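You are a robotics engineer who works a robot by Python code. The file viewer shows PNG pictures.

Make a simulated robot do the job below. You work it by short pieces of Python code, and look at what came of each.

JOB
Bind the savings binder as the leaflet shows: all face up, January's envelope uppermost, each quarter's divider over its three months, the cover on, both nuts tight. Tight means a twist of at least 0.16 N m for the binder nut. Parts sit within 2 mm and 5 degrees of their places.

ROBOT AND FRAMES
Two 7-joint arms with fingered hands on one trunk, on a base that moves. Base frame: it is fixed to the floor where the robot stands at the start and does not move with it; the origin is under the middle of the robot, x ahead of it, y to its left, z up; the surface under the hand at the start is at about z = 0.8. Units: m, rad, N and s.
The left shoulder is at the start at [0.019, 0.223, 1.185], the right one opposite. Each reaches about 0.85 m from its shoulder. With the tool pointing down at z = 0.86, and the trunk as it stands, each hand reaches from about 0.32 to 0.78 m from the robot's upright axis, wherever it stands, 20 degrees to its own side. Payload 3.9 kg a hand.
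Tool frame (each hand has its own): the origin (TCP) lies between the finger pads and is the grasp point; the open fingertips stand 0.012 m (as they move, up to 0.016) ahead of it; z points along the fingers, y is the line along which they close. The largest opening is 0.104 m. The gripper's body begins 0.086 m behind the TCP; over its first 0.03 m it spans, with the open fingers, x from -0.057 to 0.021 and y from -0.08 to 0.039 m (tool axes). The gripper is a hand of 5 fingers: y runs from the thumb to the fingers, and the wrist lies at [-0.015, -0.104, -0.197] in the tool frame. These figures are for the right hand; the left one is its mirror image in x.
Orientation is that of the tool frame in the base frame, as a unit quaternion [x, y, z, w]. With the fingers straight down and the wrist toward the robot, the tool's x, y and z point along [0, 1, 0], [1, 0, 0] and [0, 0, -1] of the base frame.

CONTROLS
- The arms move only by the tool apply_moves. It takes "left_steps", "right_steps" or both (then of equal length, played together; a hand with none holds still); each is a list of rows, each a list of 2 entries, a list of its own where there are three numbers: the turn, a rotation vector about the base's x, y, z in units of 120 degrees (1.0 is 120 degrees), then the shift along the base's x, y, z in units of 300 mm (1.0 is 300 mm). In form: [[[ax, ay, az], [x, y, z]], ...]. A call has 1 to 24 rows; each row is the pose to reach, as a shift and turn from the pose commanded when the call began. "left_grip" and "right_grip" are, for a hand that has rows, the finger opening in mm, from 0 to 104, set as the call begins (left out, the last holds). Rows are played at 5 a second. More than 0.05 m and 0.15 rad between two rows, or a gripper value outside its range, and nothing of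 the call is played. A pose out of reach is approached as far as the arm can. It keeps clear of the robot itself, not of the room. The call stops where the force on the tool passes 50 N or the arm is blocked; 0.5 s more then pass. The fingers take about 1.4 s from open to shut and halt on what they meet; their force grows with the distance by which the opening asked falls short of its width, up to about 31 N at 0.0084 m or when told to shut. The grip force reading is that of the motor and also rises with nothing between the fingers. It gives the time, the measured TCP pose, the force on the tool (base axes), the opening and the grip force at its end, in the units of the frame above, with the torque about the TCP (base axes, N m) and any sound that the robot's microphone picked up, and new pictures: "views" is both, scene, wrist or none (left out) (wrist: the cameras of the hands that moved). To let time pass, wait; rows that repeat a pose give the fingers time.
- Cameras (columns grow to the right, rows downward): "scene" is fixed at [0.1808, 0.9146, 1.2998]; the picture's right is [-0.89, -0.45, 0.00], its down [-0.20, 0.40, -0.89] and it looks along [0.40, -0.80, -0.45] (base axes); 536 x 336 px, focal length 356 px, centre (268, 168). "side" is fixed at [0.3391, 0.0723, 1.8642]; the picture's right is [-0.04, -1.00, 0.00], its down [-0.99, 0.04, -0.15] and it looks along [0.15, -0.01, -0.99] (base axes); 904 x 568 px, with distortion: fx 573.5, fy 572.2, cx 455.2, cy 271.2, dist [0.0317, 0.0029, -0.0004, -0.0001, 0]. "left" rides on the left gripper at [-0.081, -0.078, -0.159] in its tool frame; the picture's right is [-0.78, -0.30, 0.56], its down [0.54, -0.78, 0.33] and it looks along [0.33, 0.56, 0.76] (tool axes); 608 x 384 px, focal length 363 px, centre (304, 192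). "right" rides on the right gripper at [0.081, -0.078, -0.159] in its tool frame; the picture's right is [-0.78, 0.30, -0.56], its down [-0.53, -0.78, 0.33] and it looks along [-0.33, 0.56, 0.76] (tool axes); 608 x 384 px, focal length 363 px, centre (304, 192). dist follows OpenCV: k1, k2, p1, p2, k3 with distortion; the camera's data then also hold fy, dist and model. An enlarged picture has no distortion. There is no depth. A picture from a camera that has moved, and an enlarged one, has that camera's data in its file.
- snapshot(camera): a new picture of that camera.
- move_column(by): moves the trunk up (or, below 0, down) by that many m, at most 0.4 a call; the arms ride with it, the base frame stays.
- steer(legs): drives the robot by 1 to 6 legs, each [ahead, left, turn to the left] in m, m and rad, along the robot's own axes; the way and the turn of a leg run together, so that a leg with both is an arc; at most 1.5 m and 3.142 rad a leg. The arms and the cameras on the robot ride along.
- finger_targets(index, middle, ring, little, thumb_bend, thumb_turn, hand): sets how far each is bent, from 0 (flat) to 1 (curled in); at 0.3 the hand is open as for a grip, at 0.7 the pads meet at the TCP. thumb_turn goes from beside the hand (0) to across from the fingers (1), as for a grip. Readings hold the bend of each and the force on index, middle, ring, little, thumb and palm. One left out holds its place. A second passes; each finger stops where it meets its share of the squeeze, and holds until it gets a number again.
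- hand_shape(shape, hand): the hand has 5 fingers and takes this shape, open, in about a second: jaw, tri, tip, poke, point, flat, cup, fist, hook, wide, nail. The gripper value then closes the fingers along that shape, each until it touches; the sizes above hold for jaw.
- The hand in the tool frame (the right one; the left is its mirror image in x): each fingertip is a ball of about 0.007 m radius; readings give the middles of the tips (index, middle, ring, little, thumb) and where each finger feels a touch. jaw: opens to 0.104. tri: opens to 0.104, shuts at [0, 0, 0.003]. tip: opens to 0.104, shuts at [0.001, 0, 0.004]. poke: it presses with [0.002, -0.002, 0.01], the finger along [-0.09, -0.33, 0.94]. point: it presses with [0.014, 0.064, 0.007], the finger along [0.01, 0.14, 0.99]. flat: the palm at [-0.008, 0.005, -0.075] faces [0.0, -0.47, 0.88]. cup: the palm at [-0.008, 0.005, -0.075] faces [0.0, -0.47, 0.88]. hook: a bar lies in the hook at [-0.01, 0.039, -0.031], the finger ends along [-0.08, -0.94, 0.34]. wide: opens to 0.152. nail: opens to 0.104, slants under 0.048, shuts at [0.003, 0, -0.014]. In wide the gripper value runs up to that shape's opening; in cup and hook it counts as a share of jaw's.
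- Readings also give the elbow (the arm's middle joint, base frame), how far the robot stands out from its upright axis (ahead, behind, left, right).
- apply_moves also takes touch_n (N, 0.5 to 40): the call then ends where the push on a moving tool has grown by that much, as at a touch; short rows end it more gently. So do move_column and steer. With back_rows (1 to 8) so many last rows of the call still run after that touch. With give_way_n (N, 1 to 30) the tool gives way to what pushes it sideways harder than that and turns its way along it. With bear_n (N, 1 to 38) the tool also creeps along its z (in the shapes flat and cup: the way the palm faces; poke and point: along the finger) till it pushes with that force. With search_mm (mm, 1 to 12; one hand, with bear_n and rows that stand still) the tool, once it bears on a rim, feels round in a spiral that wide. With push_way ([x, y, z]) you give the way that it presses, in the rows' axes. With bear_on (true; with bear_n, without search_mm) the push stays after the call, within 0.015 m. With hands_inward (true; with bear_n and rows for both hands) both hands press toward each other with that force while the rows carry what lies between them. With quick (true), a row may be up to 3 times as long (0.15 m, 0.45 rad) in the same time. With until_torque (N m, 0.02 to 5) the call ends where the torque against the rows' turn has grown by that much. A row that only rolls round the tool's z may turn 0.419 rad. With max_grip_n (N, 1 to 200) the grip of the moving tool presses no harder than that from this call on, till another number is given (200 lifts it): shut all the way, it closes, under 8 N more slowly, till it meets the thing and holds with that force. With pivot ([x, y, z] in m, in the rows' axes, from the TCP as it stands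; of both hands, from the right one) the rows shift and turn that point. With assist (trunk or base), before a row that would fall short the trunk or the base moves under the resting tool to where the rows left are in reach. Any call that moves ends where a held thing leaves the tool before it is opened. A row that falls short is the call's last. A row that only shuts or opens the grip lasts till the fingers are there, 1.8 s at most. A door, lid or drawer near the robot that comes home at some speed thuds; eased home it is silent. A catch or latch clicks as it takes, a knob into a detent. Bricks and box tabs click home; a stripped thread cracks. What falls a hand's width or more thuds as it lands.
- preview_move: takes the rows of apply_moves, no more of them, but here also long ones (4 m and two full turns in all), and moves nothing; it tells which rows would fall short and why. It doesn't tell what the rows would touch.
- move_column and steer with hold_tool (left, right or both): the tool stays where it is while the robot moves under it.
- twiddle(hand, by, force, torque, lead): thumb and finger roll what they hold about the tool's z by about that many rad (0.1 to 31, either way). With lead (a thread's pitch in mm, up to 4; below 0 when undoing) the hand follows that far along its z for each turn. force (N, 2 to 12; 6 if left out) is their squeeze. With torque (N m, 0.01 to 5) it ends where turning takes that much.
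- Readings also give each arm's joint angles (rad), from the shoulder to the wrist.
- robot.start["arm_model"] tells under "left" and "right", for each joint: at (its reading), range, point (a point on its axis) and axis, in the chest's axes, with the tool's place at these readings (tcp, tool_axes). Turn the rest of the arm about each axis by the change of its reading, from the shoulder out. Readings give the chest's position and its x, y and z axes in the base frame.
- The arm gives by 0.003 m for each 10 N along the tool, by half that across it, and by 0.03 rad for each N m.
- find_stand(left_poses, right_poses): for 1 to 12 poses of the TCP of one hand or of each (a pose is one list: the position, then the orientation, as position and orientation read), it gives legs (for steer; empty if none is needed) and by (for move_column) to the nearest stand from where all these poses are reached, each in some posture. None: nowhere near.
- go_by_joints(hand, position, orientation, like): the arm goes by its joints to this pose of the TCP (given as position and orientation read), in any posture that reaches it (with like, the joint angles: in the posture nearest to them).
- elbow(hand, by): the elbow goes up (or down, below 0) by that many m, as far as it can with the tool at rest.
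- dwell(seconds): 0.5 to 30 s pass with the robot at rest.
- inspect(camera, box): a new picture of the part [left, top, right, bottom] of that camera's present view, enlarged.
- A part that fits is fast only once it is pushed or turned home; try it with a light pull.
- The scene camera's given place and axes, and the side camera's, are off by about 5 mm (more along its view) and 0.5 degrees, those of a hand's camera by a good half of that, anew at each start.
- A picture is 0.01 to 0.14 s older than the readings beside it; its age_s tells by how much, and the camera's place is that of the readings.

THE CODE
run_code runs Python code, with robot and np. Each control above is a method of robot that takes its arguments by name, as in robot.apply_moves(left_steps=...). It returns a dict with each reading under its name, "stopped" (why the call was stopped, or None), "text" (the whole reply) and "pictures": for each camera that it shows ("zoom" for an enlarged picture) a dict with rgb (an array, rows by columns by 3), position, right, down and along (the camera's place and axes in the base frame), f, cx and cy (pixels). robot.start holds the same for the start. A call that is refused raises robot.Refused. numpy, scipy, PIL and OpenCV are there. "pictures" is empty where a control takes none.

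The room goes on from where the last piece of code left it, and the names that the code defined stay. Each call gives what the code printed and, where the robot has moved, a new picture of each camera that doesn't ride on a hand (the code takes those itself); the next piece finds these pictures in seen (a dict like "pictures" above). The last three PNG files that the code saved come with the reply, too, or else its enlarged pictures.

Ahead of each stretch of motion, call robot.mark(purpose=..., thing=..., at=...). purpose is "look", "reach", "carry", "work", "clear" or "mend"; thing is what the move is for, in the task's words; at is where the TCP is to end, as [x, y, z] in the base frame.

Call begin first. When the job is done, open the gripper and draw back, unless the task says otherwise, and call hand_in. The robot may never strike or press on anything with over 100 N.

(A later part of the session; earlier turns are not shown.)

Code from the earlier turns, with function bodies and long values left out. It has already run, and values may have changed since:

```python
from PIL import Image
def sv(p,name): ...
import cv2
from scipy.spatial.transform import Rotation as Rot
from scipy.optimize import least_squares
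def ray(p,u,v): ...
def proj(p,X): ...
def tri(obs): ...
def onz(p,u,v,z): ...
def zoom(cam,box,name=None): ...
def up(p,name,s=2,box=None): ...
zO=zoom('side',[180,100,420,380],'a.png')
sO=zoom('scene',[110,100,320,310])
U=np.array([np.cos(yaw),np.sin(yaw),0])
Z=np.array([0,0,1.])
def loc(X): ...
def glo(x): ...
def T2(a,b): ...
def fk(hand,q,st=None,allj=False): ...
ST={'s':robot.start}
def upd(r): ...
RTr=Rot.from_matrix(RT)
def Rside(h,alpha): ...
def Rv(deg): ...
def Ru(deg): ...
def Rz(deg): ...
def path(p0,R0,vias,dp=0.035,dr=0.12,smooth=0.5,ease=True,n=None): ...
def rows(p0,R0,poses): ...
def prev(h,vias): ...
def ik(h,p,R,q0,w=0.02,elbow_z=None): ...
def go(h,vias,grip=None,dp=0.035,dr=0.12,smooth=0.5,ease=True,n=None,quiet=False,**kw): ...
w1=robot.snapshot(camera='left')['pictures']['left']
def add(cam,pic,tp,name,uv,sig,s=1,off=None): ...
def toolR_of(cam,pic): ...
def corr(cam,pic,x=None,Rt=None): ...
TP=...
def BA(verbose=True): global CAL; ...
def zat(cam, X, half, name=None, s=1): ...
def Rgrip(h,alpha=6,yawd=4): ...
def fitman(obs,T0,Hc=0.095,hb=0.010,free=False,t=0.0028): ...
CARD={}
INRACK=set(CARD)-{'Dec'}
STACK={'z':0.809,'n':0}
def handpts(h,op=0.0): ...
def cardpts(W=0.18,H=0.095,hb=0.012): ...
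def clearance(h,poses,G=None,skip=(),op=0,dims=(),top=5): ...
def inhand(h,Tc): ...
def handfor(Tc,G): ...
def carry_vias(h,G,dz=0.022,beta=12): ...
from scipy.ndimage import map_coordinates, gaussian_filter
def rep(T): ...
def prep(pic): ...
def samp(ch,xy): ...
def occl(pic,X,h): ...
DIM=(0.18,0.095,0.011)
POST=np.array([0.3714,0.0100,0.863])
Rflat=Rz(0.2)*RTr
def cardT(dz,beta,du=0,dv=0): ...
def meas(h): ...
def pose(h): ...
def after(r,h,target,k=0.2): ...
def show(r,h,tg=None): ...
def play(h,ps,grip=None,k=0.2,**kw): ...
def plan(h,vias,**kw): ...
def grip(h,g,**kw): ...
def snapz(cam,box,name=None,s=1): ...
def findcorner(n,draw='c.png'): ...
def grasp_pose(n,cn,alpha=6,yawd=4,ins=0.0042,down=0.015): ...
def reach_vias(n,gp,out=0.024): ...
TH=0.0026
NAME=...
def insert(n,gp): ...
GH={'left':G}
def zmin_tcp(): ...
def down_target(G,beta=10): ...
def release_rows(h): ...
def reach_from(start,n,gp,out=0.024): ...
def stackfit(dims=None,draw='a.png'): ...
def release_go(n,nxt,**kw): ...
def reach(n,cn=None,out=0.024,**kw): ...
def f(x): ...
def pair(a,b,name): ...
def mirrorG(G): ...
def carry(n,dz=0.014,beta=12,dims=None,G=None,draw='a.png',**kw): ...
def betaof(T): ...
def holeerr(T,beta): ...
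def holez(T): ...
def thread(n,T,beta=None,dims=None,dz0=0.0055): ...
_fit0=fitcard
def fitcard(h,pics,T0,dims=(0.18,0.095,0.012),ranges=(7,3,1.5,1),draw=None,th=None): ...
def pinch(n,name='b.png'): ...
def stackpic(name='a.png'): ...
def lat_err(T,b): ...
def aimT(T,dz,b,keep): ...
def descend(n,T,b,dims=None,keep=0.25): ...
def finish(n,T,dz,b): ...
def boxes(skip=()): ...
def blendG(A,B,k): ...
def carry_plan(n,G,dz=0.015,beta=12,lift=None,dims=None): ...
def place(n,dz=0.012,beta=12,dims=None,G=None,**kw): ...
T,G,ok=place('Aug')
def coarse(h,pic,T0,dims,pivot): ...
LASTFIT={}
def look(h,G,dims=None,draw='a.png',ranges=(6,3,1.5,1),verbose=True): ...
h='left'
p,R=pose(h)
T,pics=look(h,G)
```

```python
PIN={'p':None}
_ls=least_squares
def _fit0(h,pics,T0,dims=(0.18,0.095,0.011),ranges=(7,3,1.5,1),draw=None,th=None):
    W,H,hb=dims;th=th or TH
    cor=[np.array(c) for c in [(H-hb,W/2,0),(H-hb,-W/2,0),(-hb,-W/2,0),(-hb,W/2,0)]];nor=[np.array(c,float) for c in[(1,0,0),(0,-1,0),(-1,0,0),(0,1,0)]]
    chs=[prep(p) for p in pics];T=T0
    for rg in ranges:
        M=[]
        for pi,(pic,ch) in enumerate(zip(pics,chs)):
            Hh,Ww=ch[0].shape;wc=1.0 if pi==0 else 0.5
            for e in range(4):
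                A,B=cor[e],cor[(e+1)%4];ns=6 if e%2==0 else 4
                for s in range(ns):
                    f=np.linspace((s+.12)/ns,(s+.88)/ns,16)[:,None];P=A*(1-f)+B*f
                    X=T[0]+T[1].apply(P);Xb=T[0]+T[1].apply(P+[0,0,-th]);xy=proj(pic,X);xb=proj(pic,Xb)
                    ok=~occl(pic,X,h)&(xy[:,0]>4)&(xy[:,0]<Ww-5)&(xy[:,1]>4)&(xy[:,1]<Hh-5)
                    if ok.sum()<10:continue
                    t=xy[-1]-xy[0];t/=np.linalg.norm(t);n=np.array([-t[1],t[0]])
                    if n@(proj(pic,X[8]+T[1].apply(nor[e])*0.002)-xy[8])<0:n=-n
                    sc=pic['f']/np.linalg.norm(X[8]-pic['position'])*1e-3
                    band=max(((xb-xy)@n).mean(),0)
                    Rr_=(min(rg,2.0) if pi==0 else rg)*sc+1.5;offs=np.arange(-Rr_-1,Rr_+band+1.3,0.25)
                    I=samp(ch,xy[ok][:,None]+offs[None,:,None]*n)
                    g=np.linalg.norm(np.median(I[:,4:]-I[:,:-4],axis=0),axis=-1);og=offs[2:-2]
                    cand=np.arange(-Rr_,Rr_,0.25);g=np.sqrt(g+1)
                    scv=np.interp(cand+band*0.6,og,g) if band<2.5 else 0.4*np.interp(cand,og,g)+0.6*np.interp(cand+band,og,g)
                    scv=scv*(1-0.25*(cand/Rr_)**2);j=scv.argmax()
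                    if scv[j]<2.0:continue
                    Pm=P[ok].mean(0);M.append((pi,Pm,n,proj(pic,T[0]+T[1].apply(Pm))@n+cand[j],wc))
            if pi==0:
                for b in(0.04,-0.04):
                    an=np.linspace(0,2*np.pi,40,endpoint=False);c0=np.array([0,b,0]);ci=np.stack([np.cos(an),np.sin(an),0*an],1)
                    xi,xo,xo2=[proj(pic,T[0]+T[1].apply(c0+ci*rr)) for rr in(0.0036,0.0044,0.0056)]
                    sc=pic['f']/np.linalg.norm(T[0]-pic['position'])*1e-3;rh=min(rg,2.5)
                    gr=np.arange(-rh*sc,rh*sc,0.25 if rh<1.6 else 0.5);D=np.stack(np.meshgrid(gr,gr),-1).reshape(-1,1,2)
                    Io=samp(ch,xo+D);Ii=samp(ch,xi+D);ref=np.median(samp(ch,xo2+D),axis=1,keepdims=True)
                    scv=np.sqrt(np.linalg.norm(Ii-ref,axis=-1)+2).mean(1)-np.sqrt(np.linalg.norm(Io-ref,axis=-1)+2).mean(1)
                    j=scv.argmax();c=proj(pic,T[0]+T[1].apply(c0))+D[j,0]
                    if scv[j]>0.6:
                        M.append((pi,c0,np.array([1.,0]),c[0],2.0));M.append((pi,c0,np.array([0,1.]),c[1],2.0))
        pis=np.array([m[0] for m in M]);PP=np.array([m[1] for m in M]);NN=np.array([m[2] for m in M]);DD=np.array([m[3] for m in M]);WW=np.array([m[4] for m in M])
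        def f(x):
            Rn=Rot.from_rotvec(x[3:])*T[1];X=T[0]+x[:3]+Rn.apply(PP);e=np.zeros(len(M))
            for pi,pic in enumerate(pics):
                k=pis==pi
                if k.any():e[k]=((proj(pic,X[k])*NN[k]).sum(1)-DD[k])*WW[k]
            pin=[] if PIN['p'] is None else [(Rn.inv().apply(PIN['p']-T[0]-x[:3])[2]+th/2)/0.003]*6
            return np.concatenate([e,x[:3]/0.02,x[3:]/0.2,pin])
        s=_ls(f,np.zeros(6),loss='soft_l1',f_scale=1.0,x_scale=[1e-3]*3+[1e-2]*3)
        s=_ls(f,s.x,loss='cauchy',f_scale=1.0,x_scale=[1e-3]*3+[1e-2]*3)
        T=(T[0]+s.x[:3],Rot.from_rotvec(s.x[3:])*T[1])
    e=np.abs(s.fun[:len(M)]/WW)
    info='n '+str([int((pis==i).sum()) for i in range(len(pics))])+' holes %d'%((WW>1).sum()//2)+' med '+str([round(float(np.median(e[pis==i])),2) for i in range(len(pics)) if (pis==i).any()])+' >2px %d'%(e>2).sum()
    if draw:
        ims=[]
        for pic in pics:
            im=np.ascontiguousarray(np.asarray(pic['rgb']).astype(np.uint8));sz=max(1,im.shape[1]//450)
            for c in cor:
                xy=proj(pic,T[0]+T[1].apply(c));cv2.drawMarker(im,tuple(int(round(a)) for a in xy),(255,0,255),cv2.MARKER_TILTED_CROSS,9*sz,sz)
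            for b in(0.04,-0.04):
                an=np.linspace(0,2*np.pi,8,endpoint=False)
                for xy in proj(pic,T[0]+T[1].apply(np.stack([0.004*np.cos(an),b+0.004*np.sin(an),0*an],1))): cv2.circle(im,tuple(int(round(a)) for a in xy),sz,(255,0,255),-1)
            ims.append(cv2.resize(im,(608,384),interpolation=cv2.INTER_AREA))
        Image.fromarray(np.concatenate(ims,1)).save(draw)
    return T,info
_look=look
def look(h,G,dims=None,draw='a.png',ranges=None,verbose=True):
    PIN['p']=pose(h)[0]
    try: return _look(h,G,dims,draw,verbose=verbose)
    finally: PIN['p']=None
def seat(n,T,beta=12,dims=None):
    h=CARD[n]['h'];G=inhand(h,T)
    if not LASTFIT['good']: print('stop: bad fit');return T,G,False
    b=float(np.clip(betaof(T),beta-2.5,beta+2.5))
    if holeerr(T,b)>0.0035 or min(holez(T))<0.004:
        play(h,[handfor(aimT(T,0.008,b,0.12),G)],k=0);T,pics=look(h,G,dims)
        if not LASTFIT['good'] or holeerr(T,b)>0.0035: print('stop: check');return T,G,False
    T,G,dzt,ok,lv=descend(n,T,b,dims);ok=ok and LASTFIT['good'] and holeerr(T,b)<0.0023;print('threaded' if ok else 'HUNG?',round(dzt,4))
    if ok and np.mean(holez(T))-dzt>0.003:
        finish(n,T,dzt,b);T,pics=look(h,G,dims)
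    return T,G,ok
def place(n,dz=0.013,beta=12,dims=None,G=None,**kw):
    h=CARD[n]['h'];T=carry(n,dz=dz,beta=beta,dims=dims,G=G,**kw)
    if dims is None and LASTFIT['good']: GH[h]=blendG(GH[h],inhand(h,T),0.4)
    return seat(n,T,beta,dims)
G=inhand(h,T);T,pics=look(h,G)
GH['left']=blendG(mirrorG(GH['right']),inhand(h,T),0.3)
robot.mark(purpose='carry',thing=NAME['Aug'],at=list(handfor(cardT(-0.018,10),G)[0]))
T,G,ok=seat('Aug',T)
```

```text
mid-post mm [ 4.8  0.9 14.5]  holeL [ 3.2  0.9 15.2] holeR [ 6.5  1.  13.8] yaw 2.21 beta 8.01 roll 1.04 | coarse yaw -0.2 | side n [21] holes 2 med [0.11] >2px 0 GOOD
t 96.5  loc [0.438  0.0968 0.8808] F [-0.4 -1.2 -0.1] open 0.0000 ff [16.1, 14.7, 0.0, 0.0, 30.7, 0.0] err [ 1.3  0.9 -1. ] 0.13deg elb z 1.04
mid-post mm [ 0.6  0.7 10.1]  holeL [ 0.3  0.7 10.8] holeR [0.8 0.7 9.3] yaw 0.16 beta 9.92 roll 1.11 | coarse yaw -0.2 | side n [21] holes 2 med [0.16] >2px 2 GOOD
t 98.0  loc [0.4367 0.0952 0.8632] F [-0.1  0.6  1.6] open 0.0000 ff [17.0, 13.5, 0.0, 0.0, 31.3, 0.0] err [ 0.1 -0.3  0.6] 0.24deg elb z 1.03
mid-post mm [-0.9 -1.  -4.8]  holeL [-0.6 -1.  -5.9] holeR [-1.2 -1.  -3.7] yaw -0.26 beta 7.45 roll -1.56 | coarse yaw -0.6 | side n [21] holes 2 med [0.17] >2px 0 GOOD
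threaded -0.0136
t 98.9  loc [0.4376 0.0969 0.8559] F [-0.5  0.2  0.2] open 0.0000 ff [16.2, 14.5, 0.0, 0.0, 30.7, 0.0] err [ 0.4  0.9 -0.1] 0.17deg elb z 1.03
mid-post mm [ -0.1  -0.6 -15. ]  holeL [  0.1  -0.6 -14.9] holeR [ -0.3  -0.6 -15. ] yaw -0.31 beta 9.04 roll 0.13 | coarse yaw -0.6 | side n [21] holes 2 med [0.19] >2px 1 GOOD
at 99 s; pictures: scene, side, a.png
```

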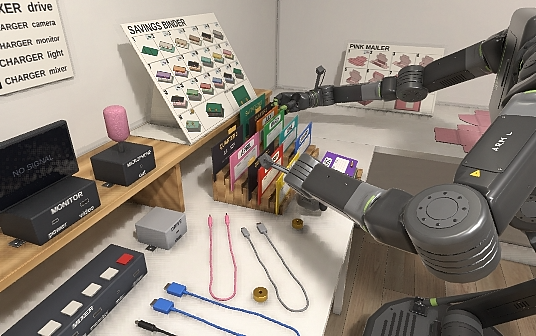

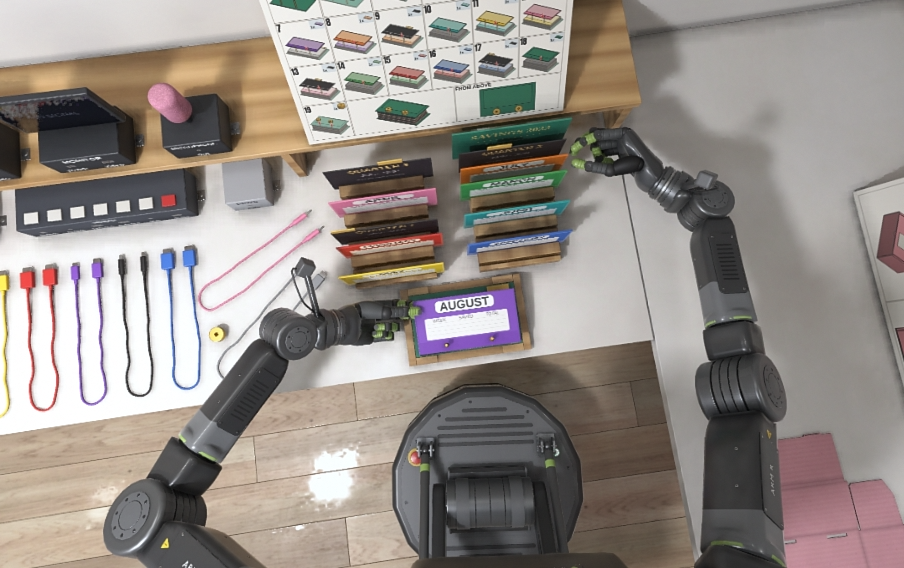

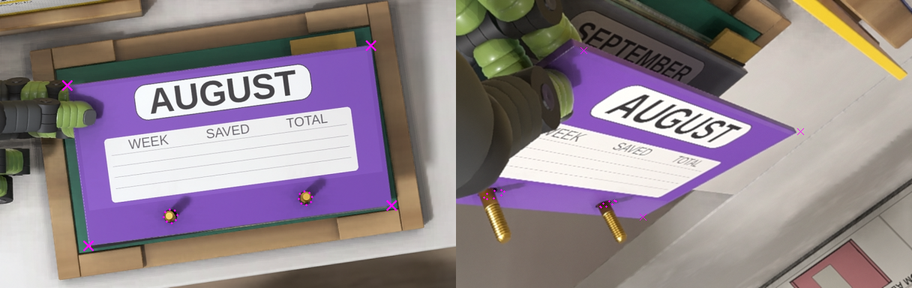

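```python
zs1=zat('side',glo([0.72,0.25,0.96]),38,'a.png')
zs2=zat('side',glo([0.715,-0.24,0.96]),55,'b.png')
w1c=corr('left',w1,Rt=TP[('left',1)])
print('leaflet corner',loc(tri([(w1c,642/2,316/2),(corr('side',zO),473,91),(corr('scene',sO),462/2,141/2)])[0]))
for u in(0.715,0.72,0.725):
    print(u,proj(zs1,glo([u,0.25,0.964])).round(0),proj(zs1,glo([u,0.25,0.946])).round(0),proj(zs2,glo([u,-0.26,0.964])).round(0),proj(zs2,glo([u,-0.26,0.946])).round(0))
```

```text
leaflet corner [0.7226 0.2247 0.9635]
0.715 [438. 299.] [472. 345.] [562. 256.] [540. 293.]
0.72 [434. 265.] [469. 311.] [558. 233.] [535. 270.]
0.725 [431. 231.] [466. 277.] [553. 209.] [531. 248.]
at 99 s; pictures: a.png, b.png
```

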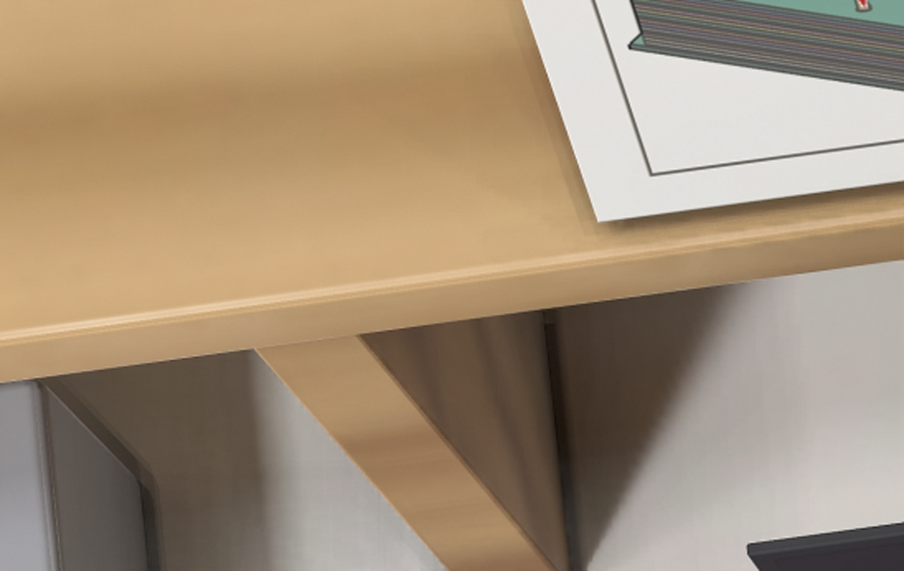

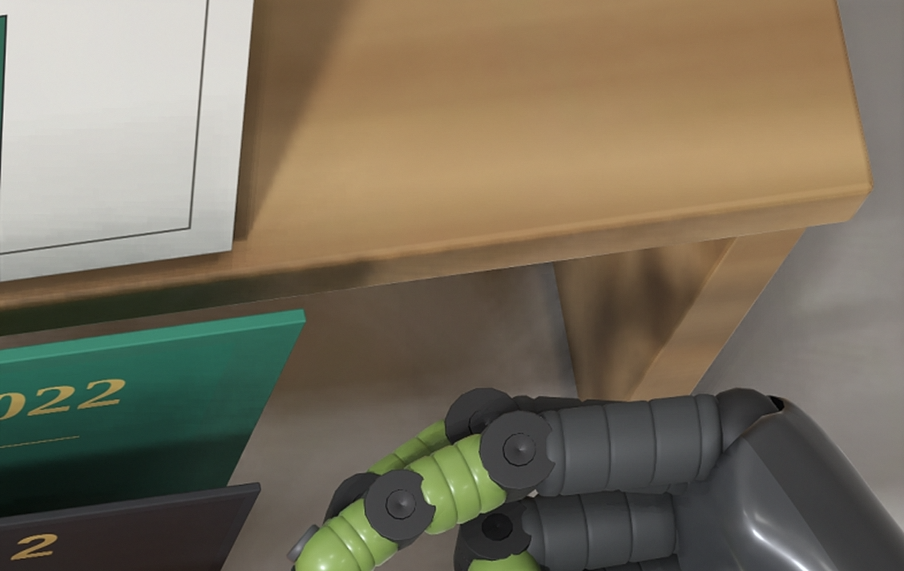

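```python
_boxes2=boxes
def boxes(skip=()):
    B=_boxes2(skip)
    if 'shelf' in B:B['shelf']=([0.719,-0.325,0.943],[0.9,1,0.962])
    return B
release_go('Aug','Q3')
cn=findcorner('Q3','c.png');CARD['Q3']['vL']=cn[1];CARD['Q3']['vR']=cn[1]-0.18
reach('Q3',cn=cn+[-0.001,0,0],yawd=7);stackpic()
ok=pinch('Jul')
```

```text
t 100.0  loc [0.4366 0.1211 0.8565] F [-1.1  1.   1.1] open 0.0133 ff [0.0, 0.0, 0.0, 0.0, 0.0, 0.0] err [-0.7  1.1 -0.5] 0.18deg elb z 1.04
Q3 corner off mm -0.2 -4.2
14 [('hand', 'shelf', 6.8, 13.75), ('hand', 'May', 7.5, 6.0), ('hand', 'Q3', 11.1, 13.5)]
t 103.3  loc [0.6719 0.2321 0.9416] F [0.2 0.3 0. ] open 0.0055 ff [0.0, 0.1, 0.1, 0.1, 0.1, 0.0] err [-2.3  0.3 -0.1] 0.24deg elb z 0.98
t 105.3  loc [ 0.655  -0.1874  0.934 ] F [-1.2 -2.  -0.5] open 0.0059 ff [0.1, 2.3, 0.0, 0.0, 0.0, 0.1] err [1.3 2.3 0.5] 0.09deg elb z 1.01
t 107.3  loc [ 0.6535 -0.1888  0.9351] F [0.5 0.1 2.9] open 0.0001 ff [15.3, 14.1, 0.0, 0.0, 29.2, 0.1] err [-0.5  0.4  1.5] 0.29deg elb z 1.01
pinch [[0.0082, 0.0029, 0.0036], [-0.0093, 0.002, 0.0033], None, None, [-0.0003, -0.0011, 0.0032]] True
at 107 s; pictures: scene, side, c.png, a.png, b.png
```

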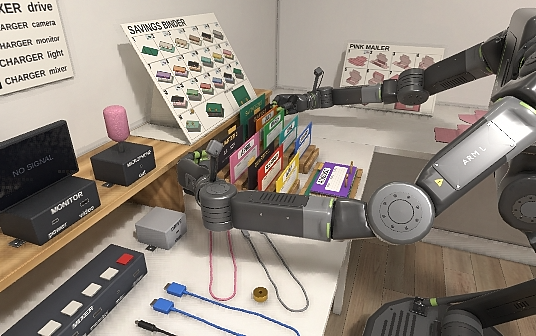

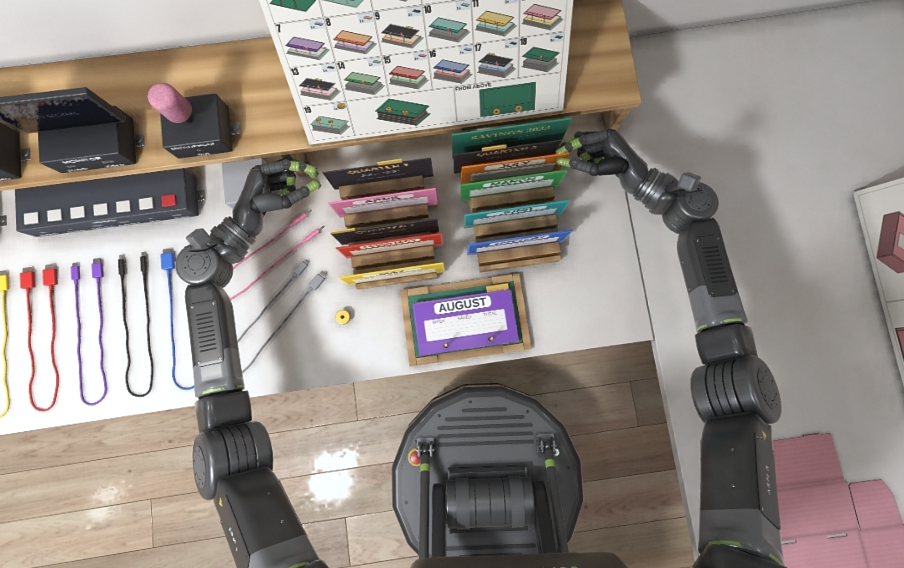

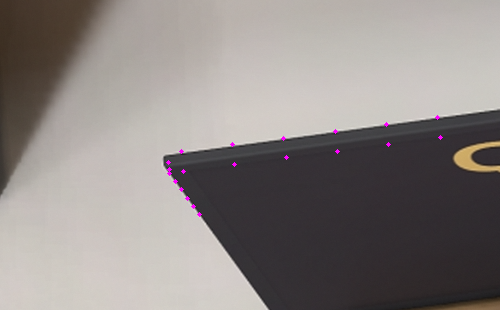

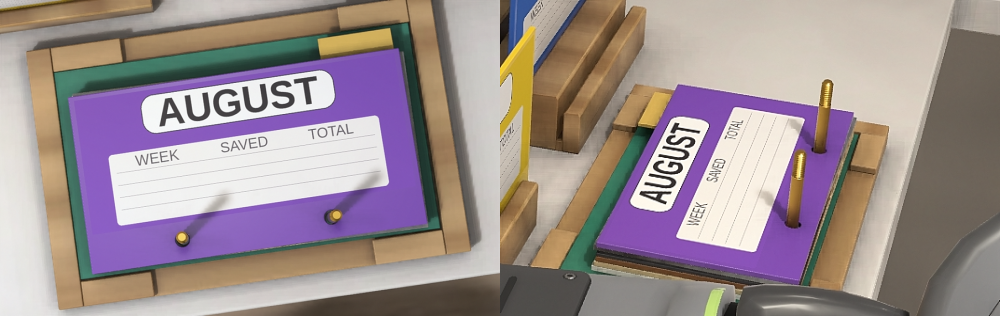

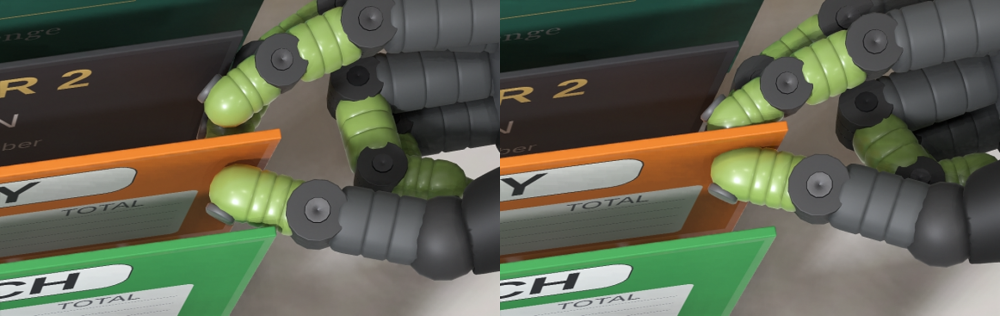

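```python
def findposts(draw=None):
    global Rflat
    pic=zat('side',glo(POST),40);im=np.asarray(pic['rgb']).astype(float);L=[gaussian_filter(im[...,0]*0.5+im[...,1]*0.5,0.8)];out=[]
    im8=np.ascontiguousarray(im.astype(np.uint8))
    for b in(0.04,-0.04):
        c=proj(pic,glo(POST)+Rflat.apply([0,b,0]));sc=pic['f']/1.003*1e-3
        an=np.linspace(0,2*np.pi,36,endpoint=False);ci=np.stack([np.cos(an),np.sin(an)],1)
        gr=np.arange(-16,16.1,0.25);D=np.stack(np.meshgrid(gr,gr),-1).reshape(-1,1,2)
        a=samp(L,c+D+ci*1.6*sc)[...,0];o=samp(L,c+D+ci*2.35*sc)[...,0]
        s=np.sign(a-o)*np.sqrt(np.abs(a-o));s=s.mean(1)-0.3*np.sqrt(a.std(1));j=s.argmax();xy=c+D[j,0]
        out.append(loc(onz(pic,*xy,POST[2])));cv2.circle(im8,tuple(int(round(v)) for v in xy),1,(255,0,255),-1)
    m=(out[0]+out[1])/2;d=out[0]-out[1];y=np.degrees(np.arctan2(-d[0],d[1]))
    print('posts',m,'spacing %.4f yaw %.2f'%(np.linalg.norm(d),y))
    if draw: Image.fromarray(im8[200:380,130:780]).save(draw)
    if abs(np.linalg.norm(d)-0.0802)<0.0007: POST[:2]=m[:2];Rflat=Rz(y)*RTr
    else: print('post measure rejected')
findposts('c.png')
T,G,ok=place('Jul')
```

```text
posts [0.3718 0.0105 0.864 ] spacing 0.0803 yaw 0.20
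19 lift 0.107 [('card', 'Mar', 11.8, 1.5), ('card', 'postR', 18.8, 14.75), ('card', 'postL', 19.0, 14.75)]
t 112.2  loc [ 0.4391 -0.0749  0.8887] F [ 0.4 -0.1  0. ] open 0.0001 ff [14.6, 15.0, 0.0, 0.0, 29.5, 0.1] err [ 0.3 -0.1  0.8] 0.31deg elb z 1.11
mid-post mm [-1.8 -2.  13.3]  holeL [-1.8 -2.  13.1] holeR [-1.8 -2.  13.4] yaw 0.02 beta 9.56 roll -0.21 | coarse yaw -0.2 | side n [22] holes 2 med [0.15] >2px 0 GOOD
t 113.6  loc [ 0.4401 -0.0722  0.8682] F [-0.8  0.1 -0.2] open 0.0001 ff [14.6, 14.8, 0.0, 0.0, 29.5, 0.1] err [-0.5  0.9  0.7] 0.15deg elb z 1.10
mid-post mm [ 0.4 -0.7 -5.6]  holeL [ 0.4 -0.7 -5.5] holeR [ 0.5 -0.7 -5.7] yaw 0.06 beta 8.73 roll 0.14 | coarse yaw -0.2 | side n [22] holes 2 med [0.21] >2px 0 GOOD
threaded -0.0159
t 114.4  loc [ 0.4409 -0.0736  0.8586] F [-0.7  0.5 -0.2] open 0.0001 ff [15.0, 14.6, 0.0, 0.0, 29.4, 0.0] err [ 0.5 -0.9  0. ] 0.27deg elb z 1.09
mid-post mm [  0.4  -0.6 -13.2]  holeL [  0.2  -0.6 -13. ] holeR [  0.5  -0.6 -13.5] yaw 0.13 beta 8.40 roll 0.36 | coarse yaw -0.2 | side n [22] holes 2 med [0.14] >2px 0 GOOD
at 114 s; pictures: scene, side, c.png, a.png
```

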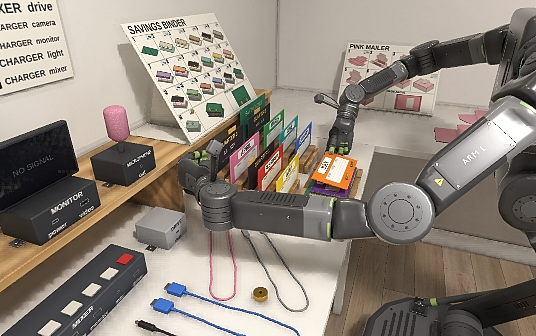

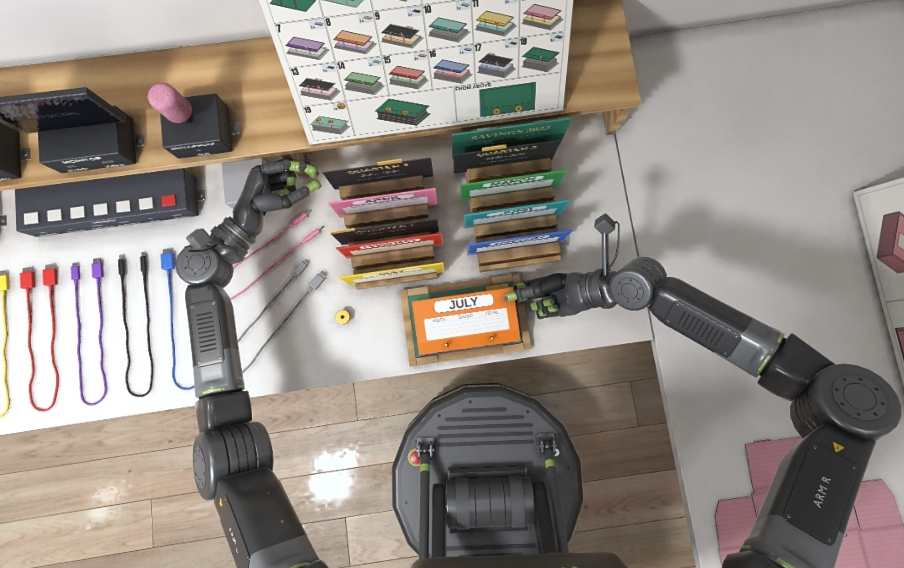

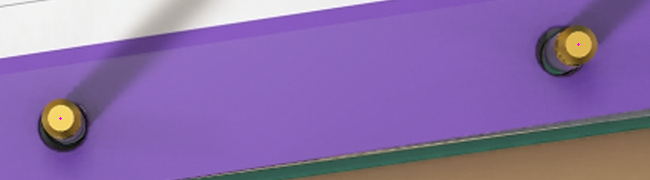

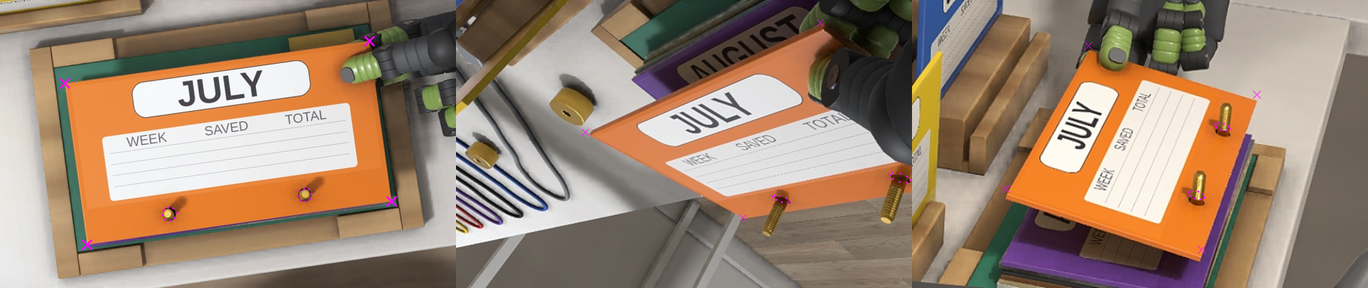

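```python
def stackz():
    Tp=(glo([POST[0],POST[1],STACK['z']]),Rflat);c=Tp[0]+Tp[1].apply([0.04,0,0])
    pics=[zat('side',c,74),zat('scene',c,42)]
    T,info=_fit0('left',pics,Tp,DIM,(4,2,1));print('stack top',rep(T),'z %.4f'%T[0][2],info);return T
release_go('Jul','Jun')
reach('Jun');stackpic();findposts();stackz()
ok=pinch('Q3')
```

```text
t 115.5  loc [ 0.4392 -0.0979  0.8594] F [0.  0.1 0.1] open 0.0134 ff [0.0, 0.1, 0.1, 0.0, 0.0, 0.0] err [-1.2 -1.3 -0.2] 0.27deg elb z 1.09
Jun corner off mm 0.8 3.4
13 [('hand', 'Jun', 8.5, 12.75), ('hand', 'table', 19.7, 0.0), ('hand', 'Jan', 19.9, 7.5)]
t 118.7  loc [ 0.5804 -0.2118  0.9082] F [0.4 1.  0.1] open 0.0065 ff [0.1, 0.1, 0.0, 0.0, 0.0, 0.0] err [-1.  -1.3 -0.9] 0.37deg elb z 0.98
posts [0.3719 0.0096 0.864 ] spacing 0.0803 yaw 0.22
stack top mid-post mm [ -0.6   0.9 -36.6]  holeL [ -1.    0.9 -36.7] holeR [ -0.2   0.9 -36.4] yaw 0.55 beta 0.83 roll -0.23 z 0.8274 n [24, 20] holes 2 med [0.6, 0.64] >2px 0
t 119.7  loc [0.6746 0.2082 0.9404] F [ 0.1 -0.  -0.2] open 0.0055 ff [0.1, 0.0, 0.0, 0.1, 0.0, 0.0] err [ 0.3  0.4 -1.2] 0.20deg elb z 0.98
t 120.9  loc [0.6748 0.2083 0.9405] F [-0.5  1.1 -0.2] open 0.0000 ff [15.5, 14.4, 0.1, 0.0, 29.9, 0.0] err [ 0.5  0.4 -0.9] 0.23deg elb z 0.98
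pinch [[-0.0091, 0.0015, 0.0043], [0.0097, 0.0022, 0.0027], None, None, [0.0003, -0.0004, 0.0036]] True
at 121 s; pictures: scene, side, a.png, b.png
```

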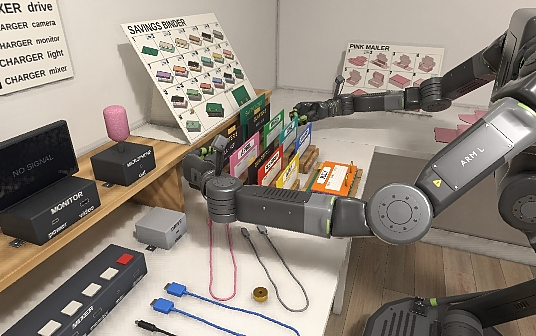

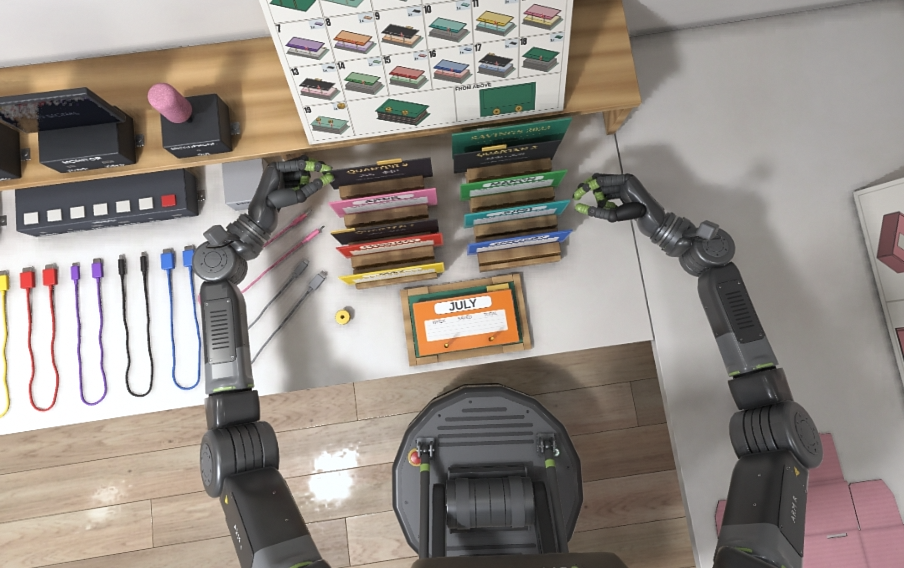

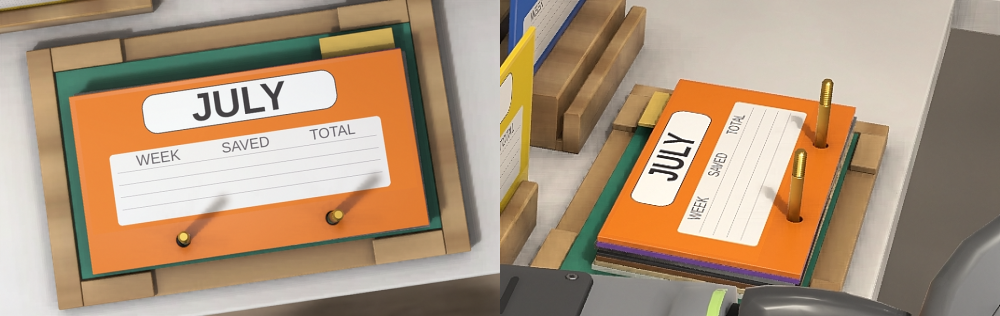

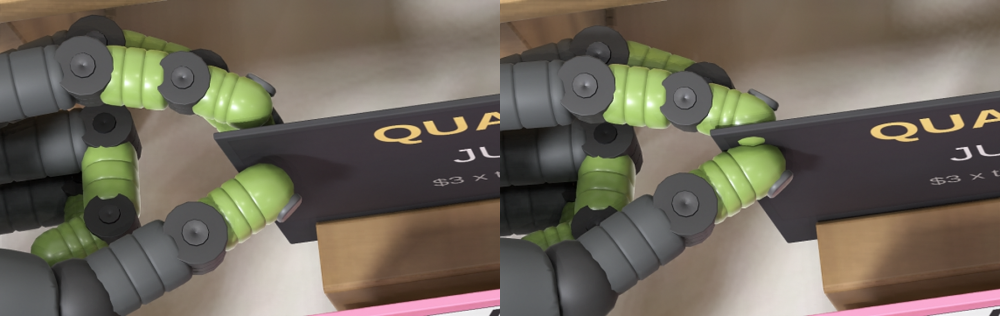

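```python
def carry_plan(n,G,dz=0.015,beta=12,lift=None,dims=None,back=0.0):
    h=CARD[n]['h'];c=CARD[n];p,R=pose(h);pe,Re=handfor(cardT(dz,beta),G);l=loc(p);le=loc(pe);rv=(Re*R.inv()).as_rotvec()
    H=(dims or DIM)[1]
    fr=[CARD[m]['top']+(0.013 if m[0]=='Q' else 0)-0.25*max(0,c['u']-CARD[m]['u']-0.03) for m in INRACK if CARD[m]['u']<c['u']-0.01 and m!=n]
    if lift is None: lift=max([0.055]+[t-(c['top']-H)+0.02 for t in fr])
    for extra in(0,0.01,0.02,0.035):
        zt=l[2]+lift+extra;a=0.55
        vi=[(p+[0,0,0.03]-U*min(back,0.001),R,0.018),(p+[0,0,lift+extra]-U*back,R,0.035)]
        vi.append((glo([l[0]*(1-a)+le[0]*a,l[1]*0.55+le[1]*0.45,max(zt-0.025,le[2]+0.07+extra)]),Rot.from_rotvec(rv*0.6)*R))
        vi.append((glo([le[0],le[1],le[2]+0.035]),Rot.from_rotvec(rv*0.98)*R))
        vi.append((pe,Re,0.02))
        ps=plan(h,vi,smooth=0.55)
        c1=clearance(h,ps[2:-1],G,skip=(n,),dims=dims or DIM,top=30)
        c2=[x for x in c1 if not(x[1].startswith('rack') and x[4]<1.1) and x[1] not in('shelf','leaf') and not(x[0]=='hand' and x[4]<0.6)][:3]
        if c2[0][2]>10:break
    c3=[x for x in clearance(h,[pose(h)]+ps,G,skip=(n,),dims=dims or DIM,top=40) if x[1] in('shelf','leaf')][:2]
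    print(len(ps),'lift %.3f'%(lift+extra),[(a,b,float(c),e) for a,b,c,d,e,f,g in c2+c3])
    return ps,c2[0][2]
T,G,ok=place('Q3',beta=13,back=0.012)
```

```text
18 lift 0.104 [('card', 'postL', 19.1, 13.75), ('card', 'postR', 19.1, 13.75), ('card', 'Apr', 19.1, 2.5), ('hand', 'shelf', 7.8, 0.5), ('hand', 'leaf', 20.5, 1.75)]
t 124.9  loc [0.4362 0.0979 0.8906] F [-0.1  0.5  0.4] open 0.0000 ff [15.5, 14.5, 0.0, 0.0, 29.8, 0.0] err [-1.2  2.7  1.1] 0.19deg elb z 1.06
mid-post mm [-0.9  3.1 13.7]  holeL [-0.8  3.1 13.3] holeR [-1.   3.1 14.1] yaw -0.03 beta 12.57 roll -0.61 | coarse yaw -0.6 | side n [22] holes 2 med [0.26] >2px 0 GOOD
t 126.4  loc [0.4382 0.0932 0.8678] F [-0.2  0.4  1.6] open 0.0000 ff [15.5, 14.3, 0.0, 0.1, 29.9, 0.0] err [ 0.7 -0.4 -2. ] 0.44deg elb z 1.05
mid-post mm [-0.6 -0.8 -5.3]  holeL [-0.6 -0.8 -5.1] holeR [-0.6 -0.8 -5.5] yaw -0.04 beta 11.73 roll 0.27 | coarse yaw -0.2 | side n [22] holes 2 med [0.62] >2px 2 GOOD
threaded -0.0156
t 127.4  loc [0.4386 0.0936 0.8606] F [-0.7 -0.1  0.2] open 0.0000 ff [16.6, 13.9, 0.0, 0.0, 31.1, 0.0] err [ 0.7 -0.5 -0.6] 0.25deg elb z 1.05
mid-post mm [ -0.1  -0.6 -12.8]  holeL [  0.3  -0.6 -12.7] holeR [ -0.5  -0.6 -12.9] yaw -0.59 beta 10.15 roll 0.08 | coarse yaw -1.0 | side n [21] holes 2 med [0.3] >2px 0 GOOD
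at 127 s; pictures: scene, side, a.png
```

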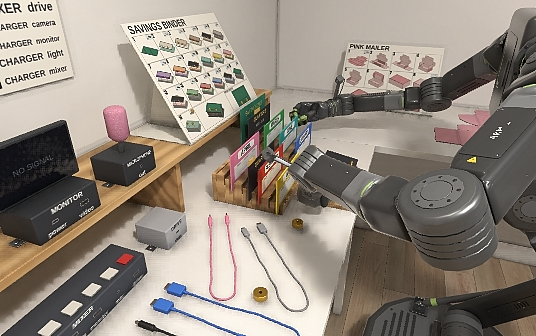

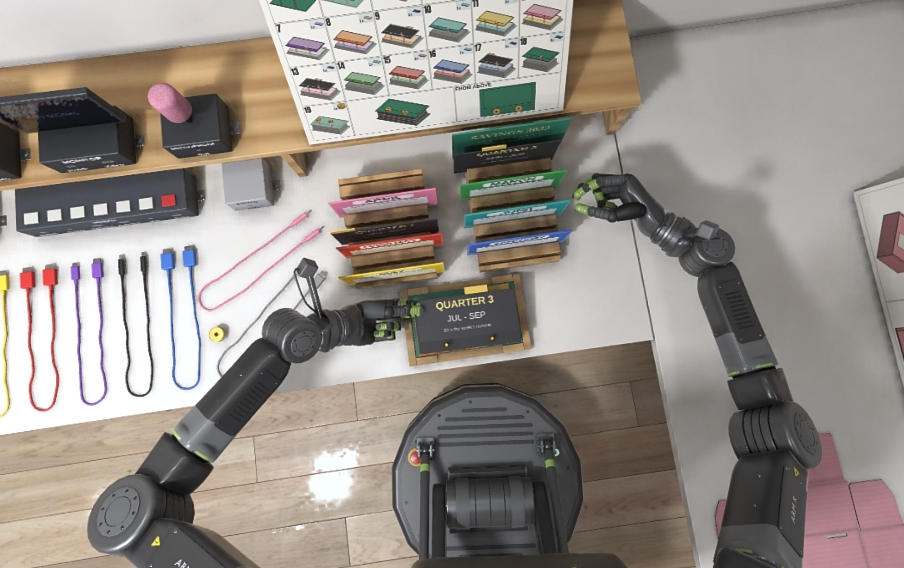

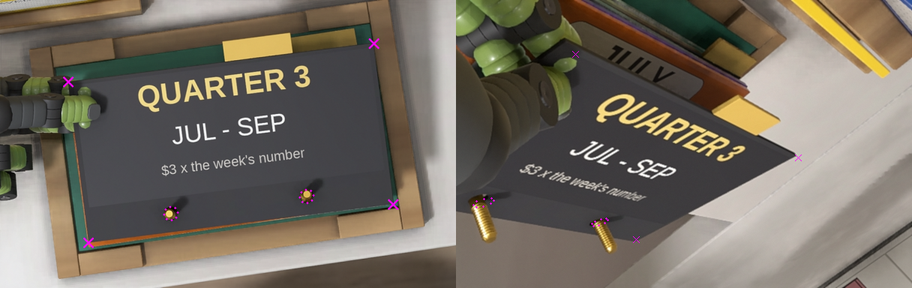

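```python
def stack_ok():
    stackpic('c.png');findposts();T=stackz();e=(RTr.inv()*T[1]).as_euler('ZYX',degrees=True)
    ok=abs(T[0][2]-STACK['z'])<0.003 and abs(e[1])<2.2 and abs(e[2])<1.5
    print('stack ok' if ok else 'STACK CHECK');return ok
release_go('Q3','May')
reach('May')
if stack_ok() and pinch('Jun'): T,G,ok=place('Jun',beta=14)
```

```text
t 128.4  loc [0.4415 0.1175 0.8611] F [-0.2  0.2 -0.2] open 0.0129 ff [0.0, 0.0, 0.0, 0.1, 0.0, 0.0] err [ 3.6 -0.6 -1.1] 0.38deg elb z 1.05
May corner off mm 0.8 -0.2
13 [('hand', 'May', 11.1, 12.75), ('hand', 'nut1', 20.1, 0.25), ('hand', 'stack', 20.9, 0.0)]
t 131.6  loc [0.508  0.2347 0.8843] F [ 0.5 -0.3 -0.4] open 0.0060 ff [0.1, 0.0, 0.0, 0.0, 0.1, 0.0] err [ 0.1 -1.1 -0.3] 0.13deg elb z 0.95
posts [0.3718 0.0105 0.864 ] spacing 0.0803 yaw 0.22
stack top mid-post mm [  0.2  -0.2 -35.4]  holeL [ -0.1  -0.2 -35.9] holeR [  0.6  -0.2 -34.8] yaw 0.57 beta 0.68 roll -0.78 z 0.8286 n [24, 20] holes 2 med [0.41, 0.29] >2px 1
stack ok
t 132.9  loc [ 0.5815 -0.1855  0.9092] F [0.4 0.4 0.2] open 0.0065 ff [0.0, 0.0, 0.0, 0.1, 0.1, 0.0] err [0.1 1.  0.2] 0.37deg elb z 0.97
t 134.0  loc [ 0.5816 -0.1857  0.9095] F [ 0.1 -0.3  0.2] open 0.0000 ff [15.2, 14.4, 0.0, 0.1, 29.6, 0.1] err [0.3 0.6 0.4] 0.23deg elb z 0.97
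pinch [[0.0081, 0.0006, 0.0044], [-0.0093, 0.0017, 0.0038], None, None, [-0.0012, -0.0006, 0.0033]] True
18 lift 0.107 [('card', 'postR', 18.7, 13.75), ('card', 'postL', 18.9, 13.75), ('card', 'Jan', 19.5, 3.5), ('hand', 'shelf', 98.6, 2.25), ('hand', 'leaf', 103.9, 2.75)]
t 138.2  loc [ 0.4384 -0.0727  0.8904] F [-0.2  0.   0. ] open 0.0000 ff [14.6, 15.1, 0.1, 0.0, 29.4, 0.0] err [-0.6  1.1 -0.8] 0.38deg elb z 1.12
mid-post mm [-2.2 -0.5 12.3]  holeL [-3.5 -0.5 12.3] holeR [-0.9 -0.5 12.3] yaw 1.82 beta 13.10 roll -0.00 | coarse yaw 1.8 | side n [22] holes 2 med [0.15] >2px 0 GOOD
t 139.5  loc [ 0.4393 -0.0727  0.8719] F [ 0.2  0.2 -0.8] open 0.0000 ff [14.5, 15.0, 0.1, 0.0, 29.4, 0.0] err [0.5 2.  0.1] 0.07deg elb z 1.11
mid-post mm [-0.2  1.2 -5.9]  holeL [-0.5  1.2 -5.6] holeR [ 0.   1.2 -6.3] yaw 0.26 beta 13.02 roll 0.50 | coarse yaw -0.2 | side n [21] holes 2 med [0.19] >2px 0 GOOD
threaded -0.015
t 140.5  loc [ 0.4387 -0.0748  0.8629] F [ 0.4  0.2 -0.1] open 0.0000 ff [14.5, 14.9, 0.0, 0.0, 29.5, 0.0] err [-0.2  0.5 -0.9] 0.20deg elb z 1.11
mid-post mm [ -0.6  -0.4 -13.6]  holeL [ -0.7  -0.4 -13.4] holeR [ -0.4  -0.4 -13.9] yaw 0.12 beta 13.01 roll 0.38 | coarse yaw -0.6 | side n [22] holes 2 med [0.15] >2px 0 GOOD
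at 141 s; pictures: scene, side, c.png, b.png, a.png
```

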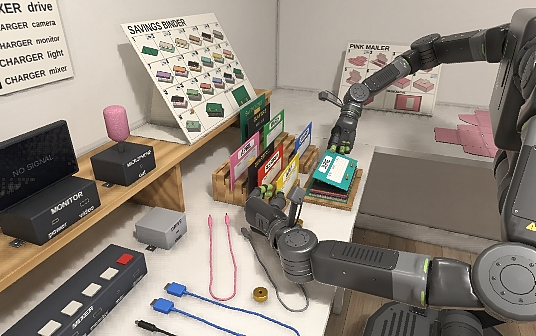

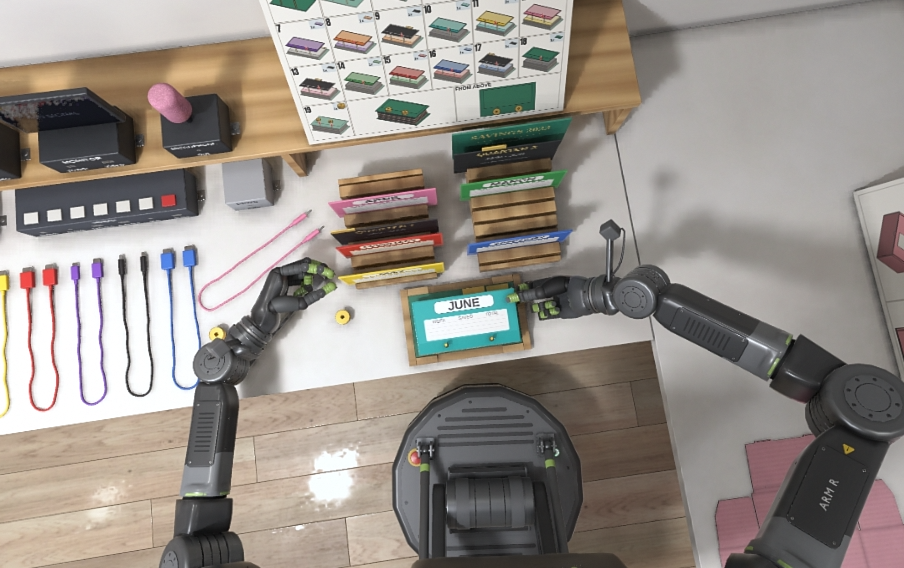

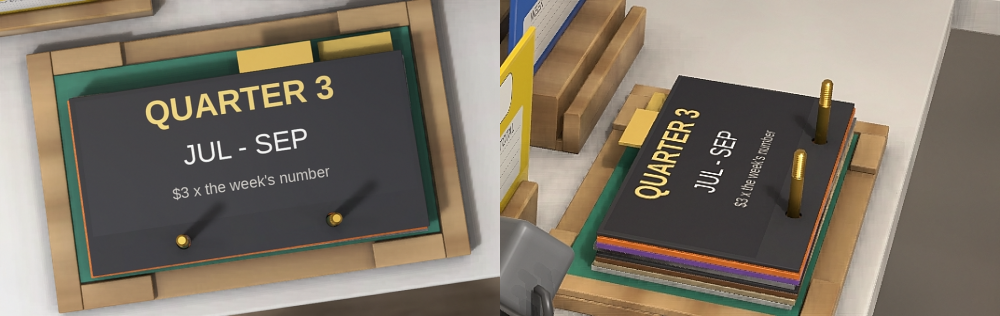

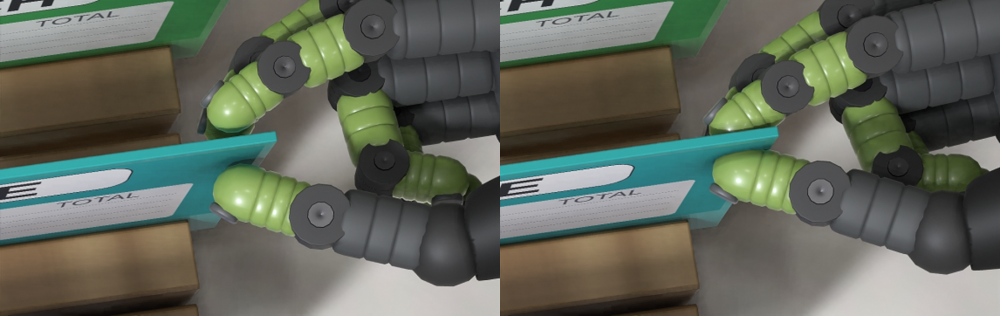

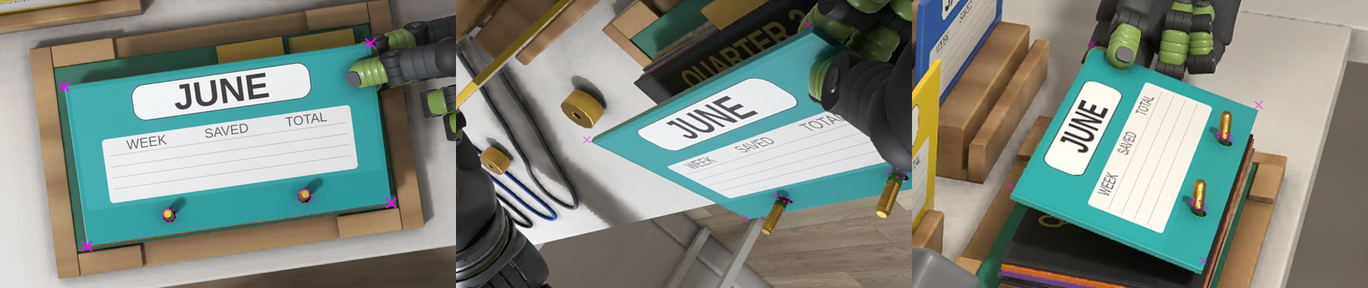

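```python
zq=zat('side',glo([0.68,-0.10,0.96]),75,'a.png')
for n in('Q2','Cover','Mar','Jan'): findcorner(n,None)
for nm,X in(('Q2R',[0.6772+0.001,-0.1941,0.9567]),('Q2L',[0.6772+0.001,-0.0139,0.9567]),('CR',[0.7012+.001,-0.2015,0.9827]),('CL',[0.7012+.001,-0.0059,0.9827])): print(nm,proj(zq,glo(X)).round(0))
print(zq['f']/0.95/1000)
```

```text
Q2 corner off mm 3.0 5.4
Cover corner off mm 0.8 -0.2
Mar corner off mm 0.8 4.0
Jan corner off mm 0.8 4.2
Q2R [793. 249.]
Q2L [144. 335.]
CR [824. 125.]
CL [102. 219.]
3.646
at 141 s; pictures: a.png
```

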